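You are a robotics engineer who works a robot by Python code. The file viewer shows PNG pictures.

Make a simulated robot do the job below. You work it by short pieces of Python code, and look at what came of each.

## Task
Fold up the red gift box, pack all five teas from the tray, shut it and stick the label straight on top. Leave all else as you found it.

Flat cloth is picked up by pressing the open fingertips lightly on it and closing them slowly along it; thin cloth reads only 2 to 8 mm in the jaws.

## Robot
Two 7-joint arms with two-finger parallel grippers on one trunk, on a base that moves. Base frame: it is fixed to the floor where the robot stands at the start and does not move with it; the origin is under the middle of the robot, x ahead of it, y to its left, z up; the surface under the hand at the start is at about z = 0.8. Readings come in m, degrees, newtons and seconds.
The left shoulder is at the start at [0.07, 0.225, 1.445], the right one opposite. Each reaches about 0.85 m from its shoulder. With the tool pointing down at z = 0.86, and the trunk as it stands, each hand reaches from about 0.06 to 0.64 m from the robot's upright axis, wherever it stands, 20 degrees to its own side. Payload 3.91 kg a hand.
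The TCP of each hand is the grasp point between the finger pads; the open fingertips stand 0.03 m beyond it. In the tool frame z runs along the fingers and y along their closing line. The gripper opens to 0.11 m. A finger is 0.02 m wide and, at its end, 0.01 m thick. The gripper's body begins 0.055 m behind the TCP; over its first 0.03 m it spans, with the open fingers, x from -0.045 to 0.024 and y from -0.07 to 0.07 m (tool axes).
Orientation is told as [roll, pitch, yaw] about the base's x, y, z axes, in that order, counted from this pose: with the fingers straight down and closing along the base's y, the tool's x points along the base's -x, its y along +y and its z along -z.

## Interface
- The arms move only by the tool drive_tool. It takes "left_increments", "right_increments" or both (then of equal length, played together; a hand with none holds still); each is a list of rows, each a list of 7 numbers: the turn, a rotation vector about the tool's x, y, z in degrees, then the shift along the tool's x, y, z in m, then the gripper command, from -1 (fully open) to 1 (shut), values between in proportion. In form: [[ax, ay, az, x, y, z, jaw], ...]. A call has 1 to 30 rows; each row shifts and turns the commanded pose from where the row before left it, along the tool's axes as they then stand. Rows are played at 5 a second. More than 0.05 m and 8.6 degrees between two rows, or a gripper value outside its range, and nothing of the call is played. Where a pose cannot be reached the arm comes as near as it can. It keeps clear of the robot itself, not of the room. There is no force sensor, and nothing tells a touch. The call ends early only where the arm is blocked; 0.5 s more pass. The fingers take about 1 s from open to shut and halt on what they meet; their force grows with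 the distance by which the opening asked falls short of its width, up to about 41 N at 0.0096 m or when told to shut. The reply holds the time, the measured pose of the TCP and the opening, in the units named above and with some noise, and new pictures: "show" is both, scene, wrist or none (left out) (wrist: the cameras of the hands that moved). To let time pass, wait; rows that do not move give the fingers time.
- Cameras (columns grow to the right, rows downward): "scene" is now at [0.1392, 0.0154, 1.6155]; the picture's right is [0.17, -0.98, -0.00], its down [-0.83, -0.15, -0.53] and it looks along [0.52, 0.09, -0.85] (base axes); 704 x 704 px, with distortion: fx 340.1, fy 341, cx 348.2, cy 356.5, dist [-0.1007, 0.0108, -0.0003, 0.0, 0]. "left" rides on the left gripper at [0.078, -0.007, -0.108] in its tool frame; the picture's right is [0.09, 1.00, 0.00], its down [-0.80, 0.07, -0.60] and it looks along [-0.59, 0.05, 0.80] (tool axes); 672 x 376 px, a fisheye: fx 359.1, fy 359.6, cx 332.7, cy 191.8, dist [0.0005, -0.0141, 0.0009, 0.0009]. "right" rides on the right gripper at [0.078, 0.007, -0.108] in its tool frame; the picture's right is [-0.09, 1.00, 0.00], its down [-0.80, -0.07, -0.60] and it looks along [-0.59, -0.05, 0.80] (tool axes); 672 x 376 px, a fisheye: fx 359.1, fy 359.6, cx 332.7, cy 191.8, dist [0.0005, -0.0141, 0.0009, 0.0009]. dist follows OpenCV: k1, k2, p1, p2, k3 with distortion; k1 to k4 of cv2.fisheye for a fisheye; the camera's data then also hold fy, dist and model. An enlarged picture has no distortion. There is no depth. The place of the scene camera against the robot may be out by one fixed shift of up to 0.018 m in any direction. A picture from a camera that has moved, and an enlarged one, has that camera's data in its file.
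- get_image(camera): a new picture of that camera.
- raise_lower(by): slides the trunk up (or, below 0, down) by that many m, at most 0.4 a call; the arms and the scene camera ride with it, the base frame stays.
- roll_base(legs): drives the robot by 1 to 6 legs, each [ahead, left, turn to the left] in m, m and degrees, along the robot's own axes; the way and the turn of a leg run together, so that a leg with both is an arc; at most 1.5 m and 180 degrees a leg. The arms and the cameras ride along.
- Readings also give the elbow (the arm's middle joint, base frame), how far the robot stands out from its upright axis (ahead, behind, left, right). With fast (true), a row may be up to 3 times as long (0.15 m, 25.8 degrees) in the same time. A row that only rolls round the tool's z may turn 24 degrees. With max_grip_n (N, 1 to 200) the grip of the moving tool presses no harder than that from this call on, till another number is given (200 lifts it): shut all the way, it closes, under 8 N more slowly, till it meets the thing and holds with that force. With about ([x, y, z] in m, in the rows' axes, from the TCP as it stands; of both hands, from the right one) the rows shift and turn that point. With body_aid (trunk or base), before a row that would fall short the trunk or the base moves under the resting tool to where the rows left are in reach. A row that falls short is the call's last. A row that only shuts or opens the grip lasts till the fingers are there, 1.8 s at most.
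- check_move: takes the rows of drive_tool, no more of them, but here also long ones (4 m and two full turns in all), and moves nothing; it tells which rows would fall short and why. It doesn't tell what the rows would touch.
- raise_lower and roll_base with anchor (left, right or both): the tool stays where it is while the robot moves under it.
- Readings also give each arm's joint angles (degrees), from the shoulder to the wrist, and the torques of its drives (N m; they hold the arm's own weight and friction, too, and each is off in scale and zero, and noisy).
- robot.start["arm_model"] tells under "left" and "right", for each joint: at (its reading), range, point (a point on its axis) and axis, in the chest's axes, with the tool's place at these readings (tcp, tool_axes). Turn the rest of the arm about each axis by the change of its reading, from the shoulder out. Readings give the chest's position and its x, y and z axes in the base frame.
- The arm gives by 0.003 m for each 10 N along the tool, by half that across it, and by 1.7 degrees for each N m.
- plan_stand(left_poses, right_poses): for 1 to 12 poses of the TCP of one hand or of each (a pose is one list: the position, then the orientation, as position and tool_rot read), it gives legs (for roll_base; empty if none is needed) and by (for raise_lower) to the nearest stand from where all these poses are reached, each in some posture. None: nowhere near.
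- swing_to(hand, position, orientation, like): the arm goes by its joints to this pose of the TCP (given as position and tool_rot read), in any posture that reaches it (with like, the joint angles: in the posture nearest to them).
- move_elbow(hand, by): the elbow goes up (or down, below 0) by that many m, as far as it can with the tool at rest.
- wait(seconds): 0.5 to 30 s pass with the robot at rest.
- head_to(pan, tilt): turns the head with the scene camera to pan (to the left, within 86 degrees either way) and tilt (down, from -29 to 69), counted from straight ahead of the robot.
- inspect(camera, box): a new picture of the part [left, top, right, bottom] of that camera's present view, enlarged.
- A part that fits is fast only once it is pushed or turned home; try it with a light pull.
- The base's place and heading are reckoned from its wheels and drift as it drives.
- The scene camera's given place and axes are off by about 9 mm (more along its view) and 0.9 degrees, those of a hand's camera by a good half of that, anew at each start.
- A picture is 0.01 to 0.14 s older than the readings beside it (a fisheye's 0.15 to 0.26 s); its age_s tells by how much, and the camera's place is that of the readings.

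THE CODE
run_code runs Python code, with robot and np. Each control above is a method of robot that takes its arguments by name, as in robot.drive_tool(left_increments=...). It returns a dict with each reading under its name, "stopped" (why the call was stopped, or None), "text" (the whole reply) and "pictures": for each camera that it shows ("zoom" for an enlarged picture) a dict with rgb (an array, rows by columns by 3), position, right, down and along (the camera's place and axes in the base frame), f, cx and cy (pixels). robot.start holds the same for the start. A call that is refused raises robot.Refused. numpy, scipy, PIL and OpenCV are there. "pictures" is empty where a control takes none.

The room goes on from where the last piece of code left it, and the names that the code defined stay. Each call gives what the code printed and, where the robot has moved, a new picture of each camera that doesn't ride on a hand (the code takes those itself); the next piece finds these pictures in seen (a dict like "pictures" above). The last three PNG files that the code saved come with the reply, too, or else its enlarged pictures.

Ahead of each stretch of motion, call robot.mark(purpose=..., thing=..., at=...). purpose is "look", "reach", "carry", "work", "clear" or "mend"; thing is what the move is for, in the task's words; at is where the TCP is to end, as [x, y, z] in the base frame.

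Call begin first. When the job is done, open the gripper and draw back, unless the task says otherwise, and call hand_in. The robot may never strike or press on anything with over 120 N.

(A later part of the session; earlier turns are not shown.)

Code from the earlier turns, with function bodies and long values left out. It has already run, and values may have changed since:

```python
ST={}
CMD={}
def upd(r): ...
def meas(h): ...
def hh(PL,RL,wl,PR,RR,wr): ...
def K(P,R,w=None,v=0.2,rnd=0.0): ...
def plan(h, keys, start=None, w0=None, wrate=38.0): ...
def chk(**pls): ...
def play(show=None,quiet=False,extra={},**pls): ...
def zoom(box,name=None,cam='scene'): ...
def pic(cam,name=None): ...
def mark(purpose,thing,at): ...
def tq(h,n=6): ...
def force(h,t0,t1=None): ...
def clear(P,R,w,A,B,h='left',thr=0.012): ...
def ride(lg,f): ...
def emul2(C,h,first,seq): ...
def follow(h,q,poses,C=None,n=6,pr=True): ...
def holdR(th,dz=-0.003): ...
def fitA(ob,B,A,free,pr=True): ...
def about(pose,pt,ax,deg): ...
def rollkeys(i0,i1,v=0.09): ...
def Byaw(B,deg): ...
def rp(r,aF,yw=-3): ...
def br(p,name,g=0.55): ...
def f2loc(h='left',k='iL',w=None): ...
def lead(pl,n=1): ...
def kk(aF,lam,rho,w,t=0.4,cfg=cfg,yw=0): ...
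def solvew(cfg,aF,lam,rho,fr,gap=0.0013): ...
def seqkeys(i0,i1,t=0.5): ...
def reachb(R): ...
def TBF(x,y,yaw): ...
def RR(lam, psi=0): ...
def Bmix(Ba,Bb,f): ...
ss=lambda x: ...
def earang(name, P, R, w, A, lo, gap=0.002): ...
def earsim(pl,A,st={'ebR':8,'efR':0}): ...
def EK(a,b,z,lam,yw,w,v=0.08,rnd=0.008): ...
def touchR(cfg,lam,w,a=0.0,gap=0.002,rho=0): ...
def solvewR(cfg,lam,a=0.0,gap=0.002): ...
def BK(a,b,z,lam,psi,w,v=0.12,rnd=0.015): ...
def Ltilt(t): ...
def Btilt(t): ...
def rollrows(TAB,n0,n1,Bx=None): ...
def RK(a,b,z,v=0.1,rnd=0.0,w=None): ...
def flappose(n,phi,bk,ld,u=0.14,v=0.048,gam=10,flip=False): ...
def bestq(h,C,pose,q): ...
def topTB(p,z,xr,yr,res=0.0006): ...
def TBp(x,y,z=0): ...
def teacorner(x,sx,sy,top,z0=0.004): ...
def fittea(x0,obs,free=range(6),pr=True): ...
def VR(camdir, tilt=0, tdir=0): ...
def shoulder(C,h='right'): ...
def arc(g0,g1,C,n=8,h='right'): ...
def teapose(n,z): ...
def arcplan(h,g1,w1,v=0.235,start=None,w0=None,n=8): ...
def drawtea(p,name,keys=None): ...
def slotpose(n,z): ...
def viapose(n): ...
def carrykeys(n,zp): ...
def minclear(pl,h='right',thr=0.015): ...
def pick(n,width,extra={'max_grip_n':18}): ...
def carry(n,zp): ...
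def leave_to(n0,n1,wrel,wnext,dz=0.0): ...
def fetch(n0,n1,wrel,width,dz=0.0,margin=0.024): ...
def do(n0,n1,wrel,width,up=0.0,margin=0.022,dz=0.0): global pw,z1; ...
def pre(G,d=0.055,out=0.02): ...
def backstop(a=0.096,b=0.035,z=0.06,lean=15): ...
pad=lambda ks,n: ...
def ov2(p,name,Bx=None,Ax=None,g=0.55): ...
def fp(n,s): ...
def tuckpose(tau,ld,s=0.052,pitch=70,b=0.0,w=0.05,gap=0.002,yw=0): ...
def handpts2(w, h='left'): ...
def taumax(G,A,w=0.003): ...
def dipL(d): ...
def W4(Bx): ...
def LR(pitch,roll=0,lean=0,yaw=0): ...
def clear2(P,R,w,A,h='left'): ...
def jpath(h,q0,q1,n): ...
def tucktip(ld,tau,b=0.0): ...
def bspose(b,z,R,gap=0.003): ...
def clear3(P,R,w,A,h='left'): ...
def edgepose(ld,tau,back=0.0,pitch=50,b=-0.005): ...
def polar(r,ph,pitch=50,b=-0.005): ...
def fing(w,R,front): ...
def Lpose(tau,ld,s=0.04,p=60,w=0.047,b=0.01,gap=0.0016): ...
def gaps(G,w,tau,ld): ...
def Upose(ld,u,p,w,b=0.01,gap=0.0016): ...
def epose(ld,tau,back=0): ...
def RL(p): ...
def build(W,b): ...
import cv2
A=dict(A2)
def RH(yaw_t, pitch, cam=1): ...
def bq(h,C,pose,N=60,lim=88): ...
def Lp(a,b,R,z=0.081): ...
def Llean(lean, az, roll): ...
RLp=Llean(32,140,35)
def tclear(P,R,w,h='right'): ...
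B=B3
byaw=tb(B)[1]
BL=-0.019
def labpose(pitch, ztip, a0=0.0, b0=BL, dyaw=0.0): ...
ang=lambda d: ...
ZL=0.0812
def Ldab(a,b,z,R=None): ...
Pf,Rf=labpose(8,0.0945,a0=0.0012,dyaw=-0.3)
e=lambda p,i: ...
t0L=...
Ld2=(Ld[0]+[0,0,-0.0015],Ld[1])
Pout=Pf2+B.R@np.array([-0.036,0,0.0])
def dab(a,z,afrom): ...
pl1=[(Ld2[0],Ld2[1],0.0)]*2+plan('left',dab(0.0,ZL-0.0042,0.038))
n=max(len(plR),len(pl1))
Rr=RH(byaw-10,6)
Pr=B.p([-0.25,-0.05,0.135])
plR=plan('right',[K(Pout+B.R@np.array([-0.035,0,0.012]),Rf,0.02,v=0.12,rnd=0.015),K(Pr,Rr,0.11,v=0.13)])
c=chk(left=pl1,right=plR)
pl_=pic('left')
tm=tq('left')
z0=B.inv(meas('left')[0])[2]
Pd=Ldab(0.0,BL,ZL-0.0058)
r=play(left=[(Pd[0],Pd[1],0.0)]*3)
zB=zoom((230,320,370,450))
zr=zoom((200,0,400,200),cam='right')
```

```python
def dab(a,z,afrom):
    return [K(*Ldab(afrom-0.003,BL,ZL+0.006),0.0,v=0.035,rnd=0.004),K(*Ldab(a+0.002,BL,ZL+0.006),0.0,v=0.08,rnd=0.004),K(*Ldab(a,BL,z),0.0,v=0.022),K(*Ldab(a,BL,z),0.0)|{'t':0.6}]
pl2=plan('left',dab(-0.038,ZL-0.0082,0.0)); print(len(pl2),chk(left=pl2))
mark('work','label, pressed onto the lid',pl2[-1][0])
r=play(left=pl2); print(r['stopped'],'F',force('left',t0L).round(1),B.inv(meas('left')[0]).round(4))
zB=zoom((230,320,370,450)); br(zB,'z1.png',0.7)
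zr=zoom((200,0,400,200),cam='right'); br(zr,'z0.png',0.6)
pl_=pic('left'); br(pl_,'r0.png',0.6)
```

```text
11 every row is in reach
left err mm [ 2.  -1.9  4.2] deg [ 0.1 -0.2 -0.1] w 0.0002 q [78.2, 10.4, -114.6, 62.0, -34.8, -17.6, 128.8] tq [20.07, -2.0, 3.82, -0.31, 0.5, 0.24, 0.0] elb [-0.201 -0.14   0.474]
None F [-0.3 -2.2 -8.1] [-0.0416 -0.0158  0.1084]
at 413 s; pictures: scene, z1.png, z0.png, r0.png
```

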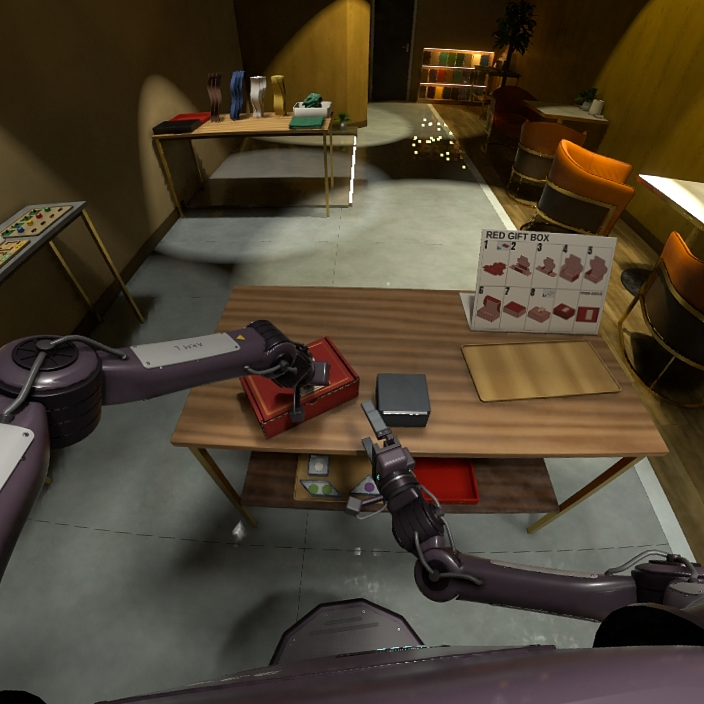

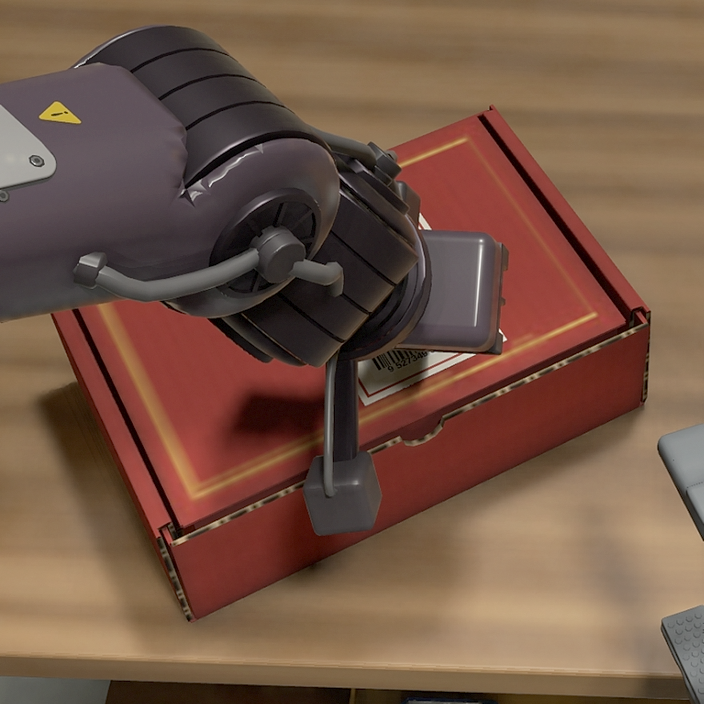

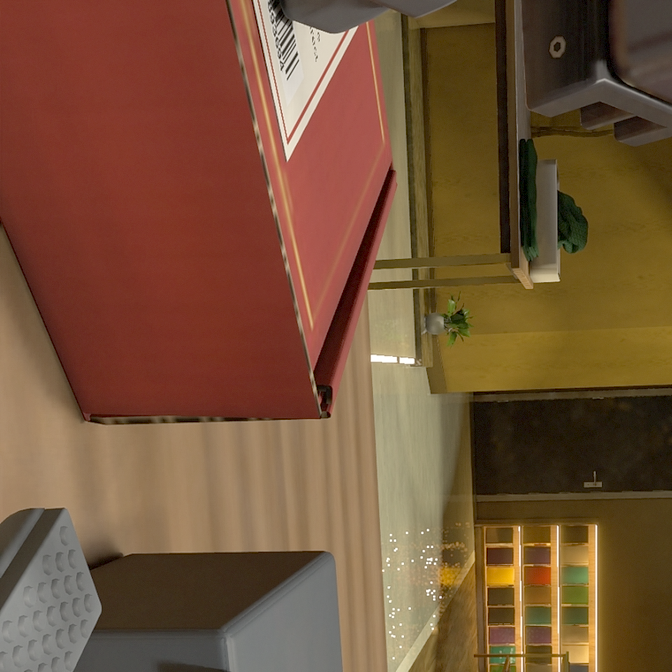

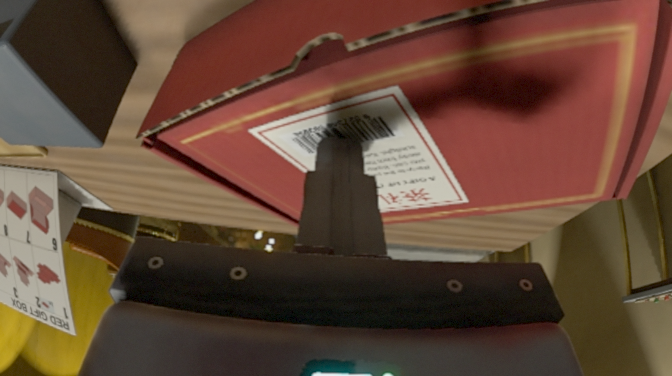

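```python
PL0,RL0_=CMD['left']
Lend=B.pose(np.array([-0.06,0.20,0.24]),RLp)
pl=plan('left',[K(PL0+[0,0,0.02],RL0_,0.0,v=0.05,rnd=0.008),K(PL0+B.R@[0,0.04,0.08],RL0_,0.04,v=0.16,rnd=0.03),K(*Lend,0.11,v=0.2)])
c=chk(left=pl); print(len(pl),c,minclear(pl[3:],'left',0.03),min(hh(*p,*CMD['right'],0.11) for p in pl)); assert 'every row' in c
mark('clear','label and red gift box',Lend[0])
r=play(left=pl); print(r['stopped'])
zB=zoom((230,320,370,450)); br(zB,'z1.png',0.7)
zL=zoom((272,342,342,402)); br(zL,'z0.png',0.7)
zr=zoom((200,0,400,200),cam='right'); br(zr,'r0.png',0.6)
```

```text
9 every row is in reach {} 0.07019128870238295
left err mm [ 0.5  0.4 -1.5] deg [ 0.3 -0.3  0. ] w 0.1098 q [99.2, 57.4, -116.6, 110.9, -43.2, -19.8, 124.6] tq [17.78, -1.81, 6.16, -0.14, 0.8, -0.19, -0.05] elb [-0.351  0.042  0.562]
None
at 416 s; pictures: scene, z1.png, z0.png, r0.png
```

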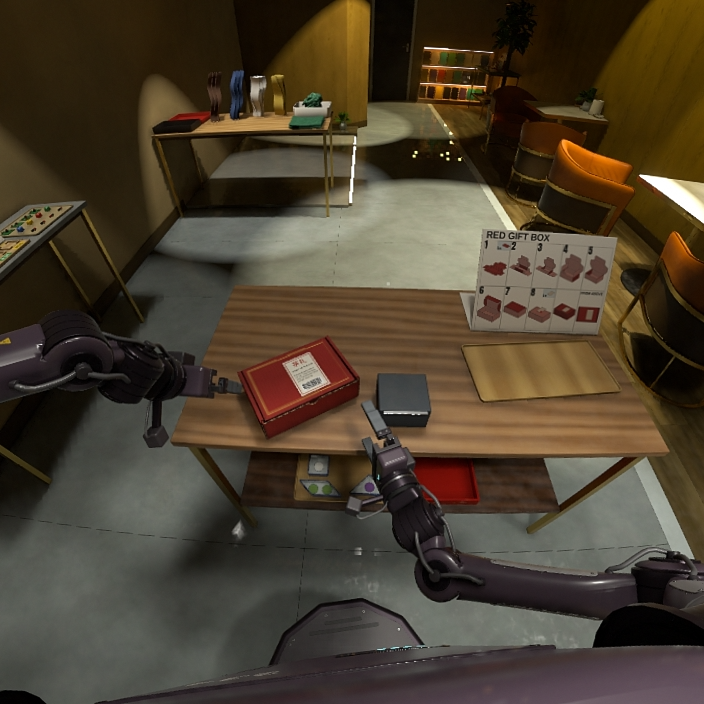

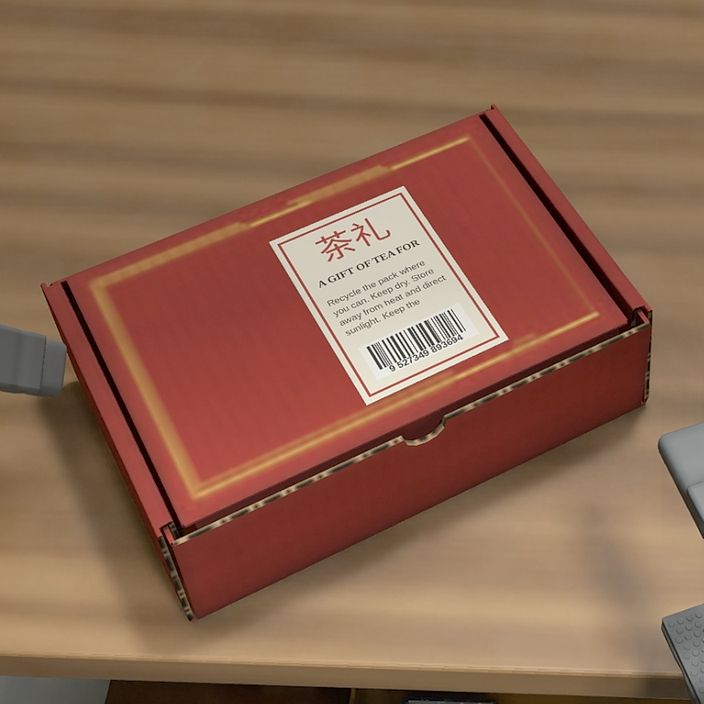

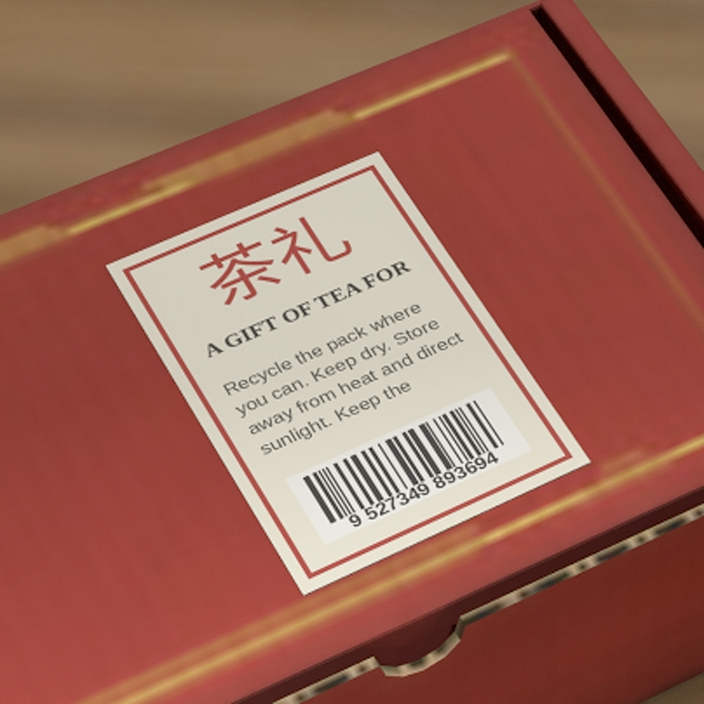

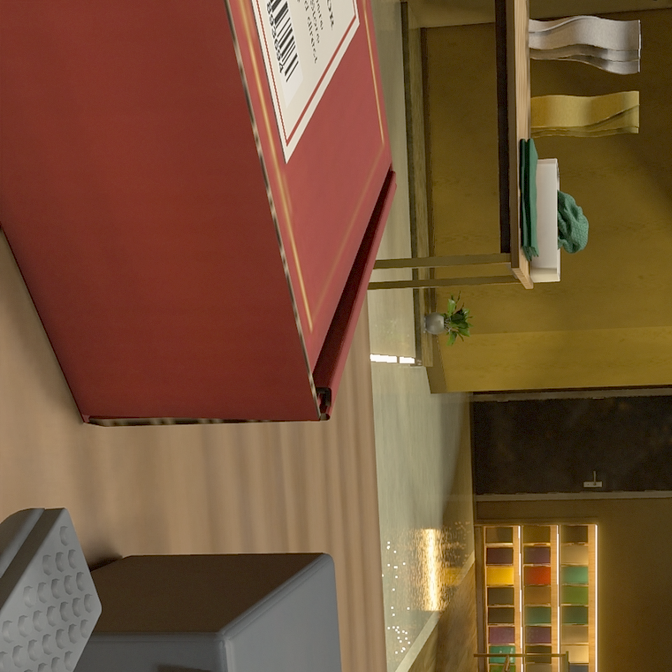

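```python
H=cv2.getPerspectiveTransform(np.float32([(67,282),(478,114),(629,322),(186,528)]),np.float32([(0.080,0.1155),(0.080,-0.1155),(-0.078,-0.1155),(-0.078,0.1155)]))
q=cv2.perspectiveTransform(np.float32([[(269,242),(404,186),(509,339),(366,405)]]),H)[0]; print(q.round(4),q.mean(0),'yaw',ang(q[1]-q[0]),ang(q[2]-q[3]),np.degrees(np.arctan2(*((q[0]+q[1]-q[2]-q[3])[[1,0]]))))
r=upd(robot.wait(seconds=5))
zB2=zoom((230,320,370,450)); br(zB2,'z1.png',0.7)
zr2=zoom((200,0,400,200),cam='right'); br(zr2,'r0.png',0.6)
print('change',np.abs(cv2.GaussianBlur(zB2['rgb'].astype(np.float32),(7,7),0)-cv2.GaussianBlur(zB['rgb'].astype(np.float32),(7,7),0)).max())
print(tclear(*meas('right'),0.11),tclear(*meas('left'),0.11,'left'),ST['left_gripper_width'],ST['right_gripper_width'])
```

```text
[[ 0.0541  0.0178]
 [ 0.054  -0.0583]
 [-0.0582 -0.0596]
 [-0.0585  0.0172]] [-0.0021 -0.0207] yaw -0.1368997 0.23837239 0.48648912
change 18.111572
{'tab': 68, 'disp': 66, 'lab': 57, 'box': 134} {'tab': 205, 'disp': 304, 'lab': 320, 'box': 130} 0.1098 0.1101
at 421 s; pictures: scene, z1.png, r0.png
```

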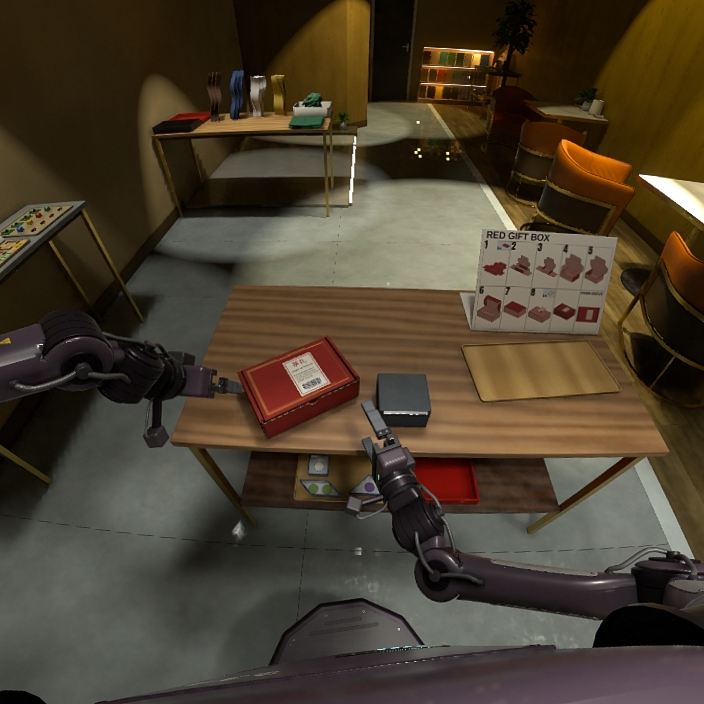

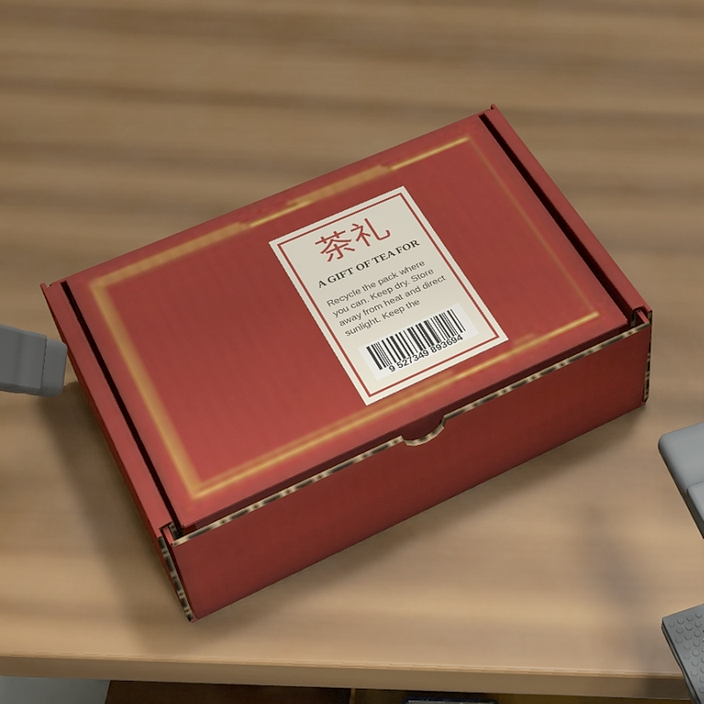

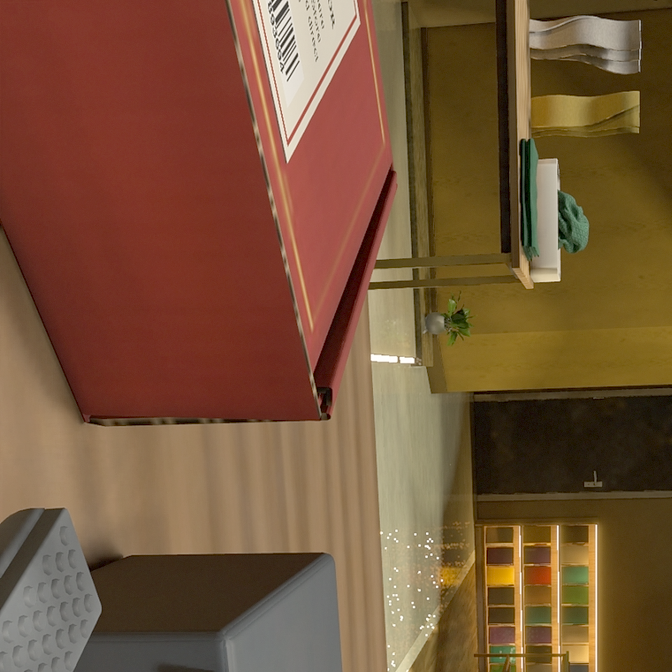

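Request:
hand_in()

```text
Handed in.
```

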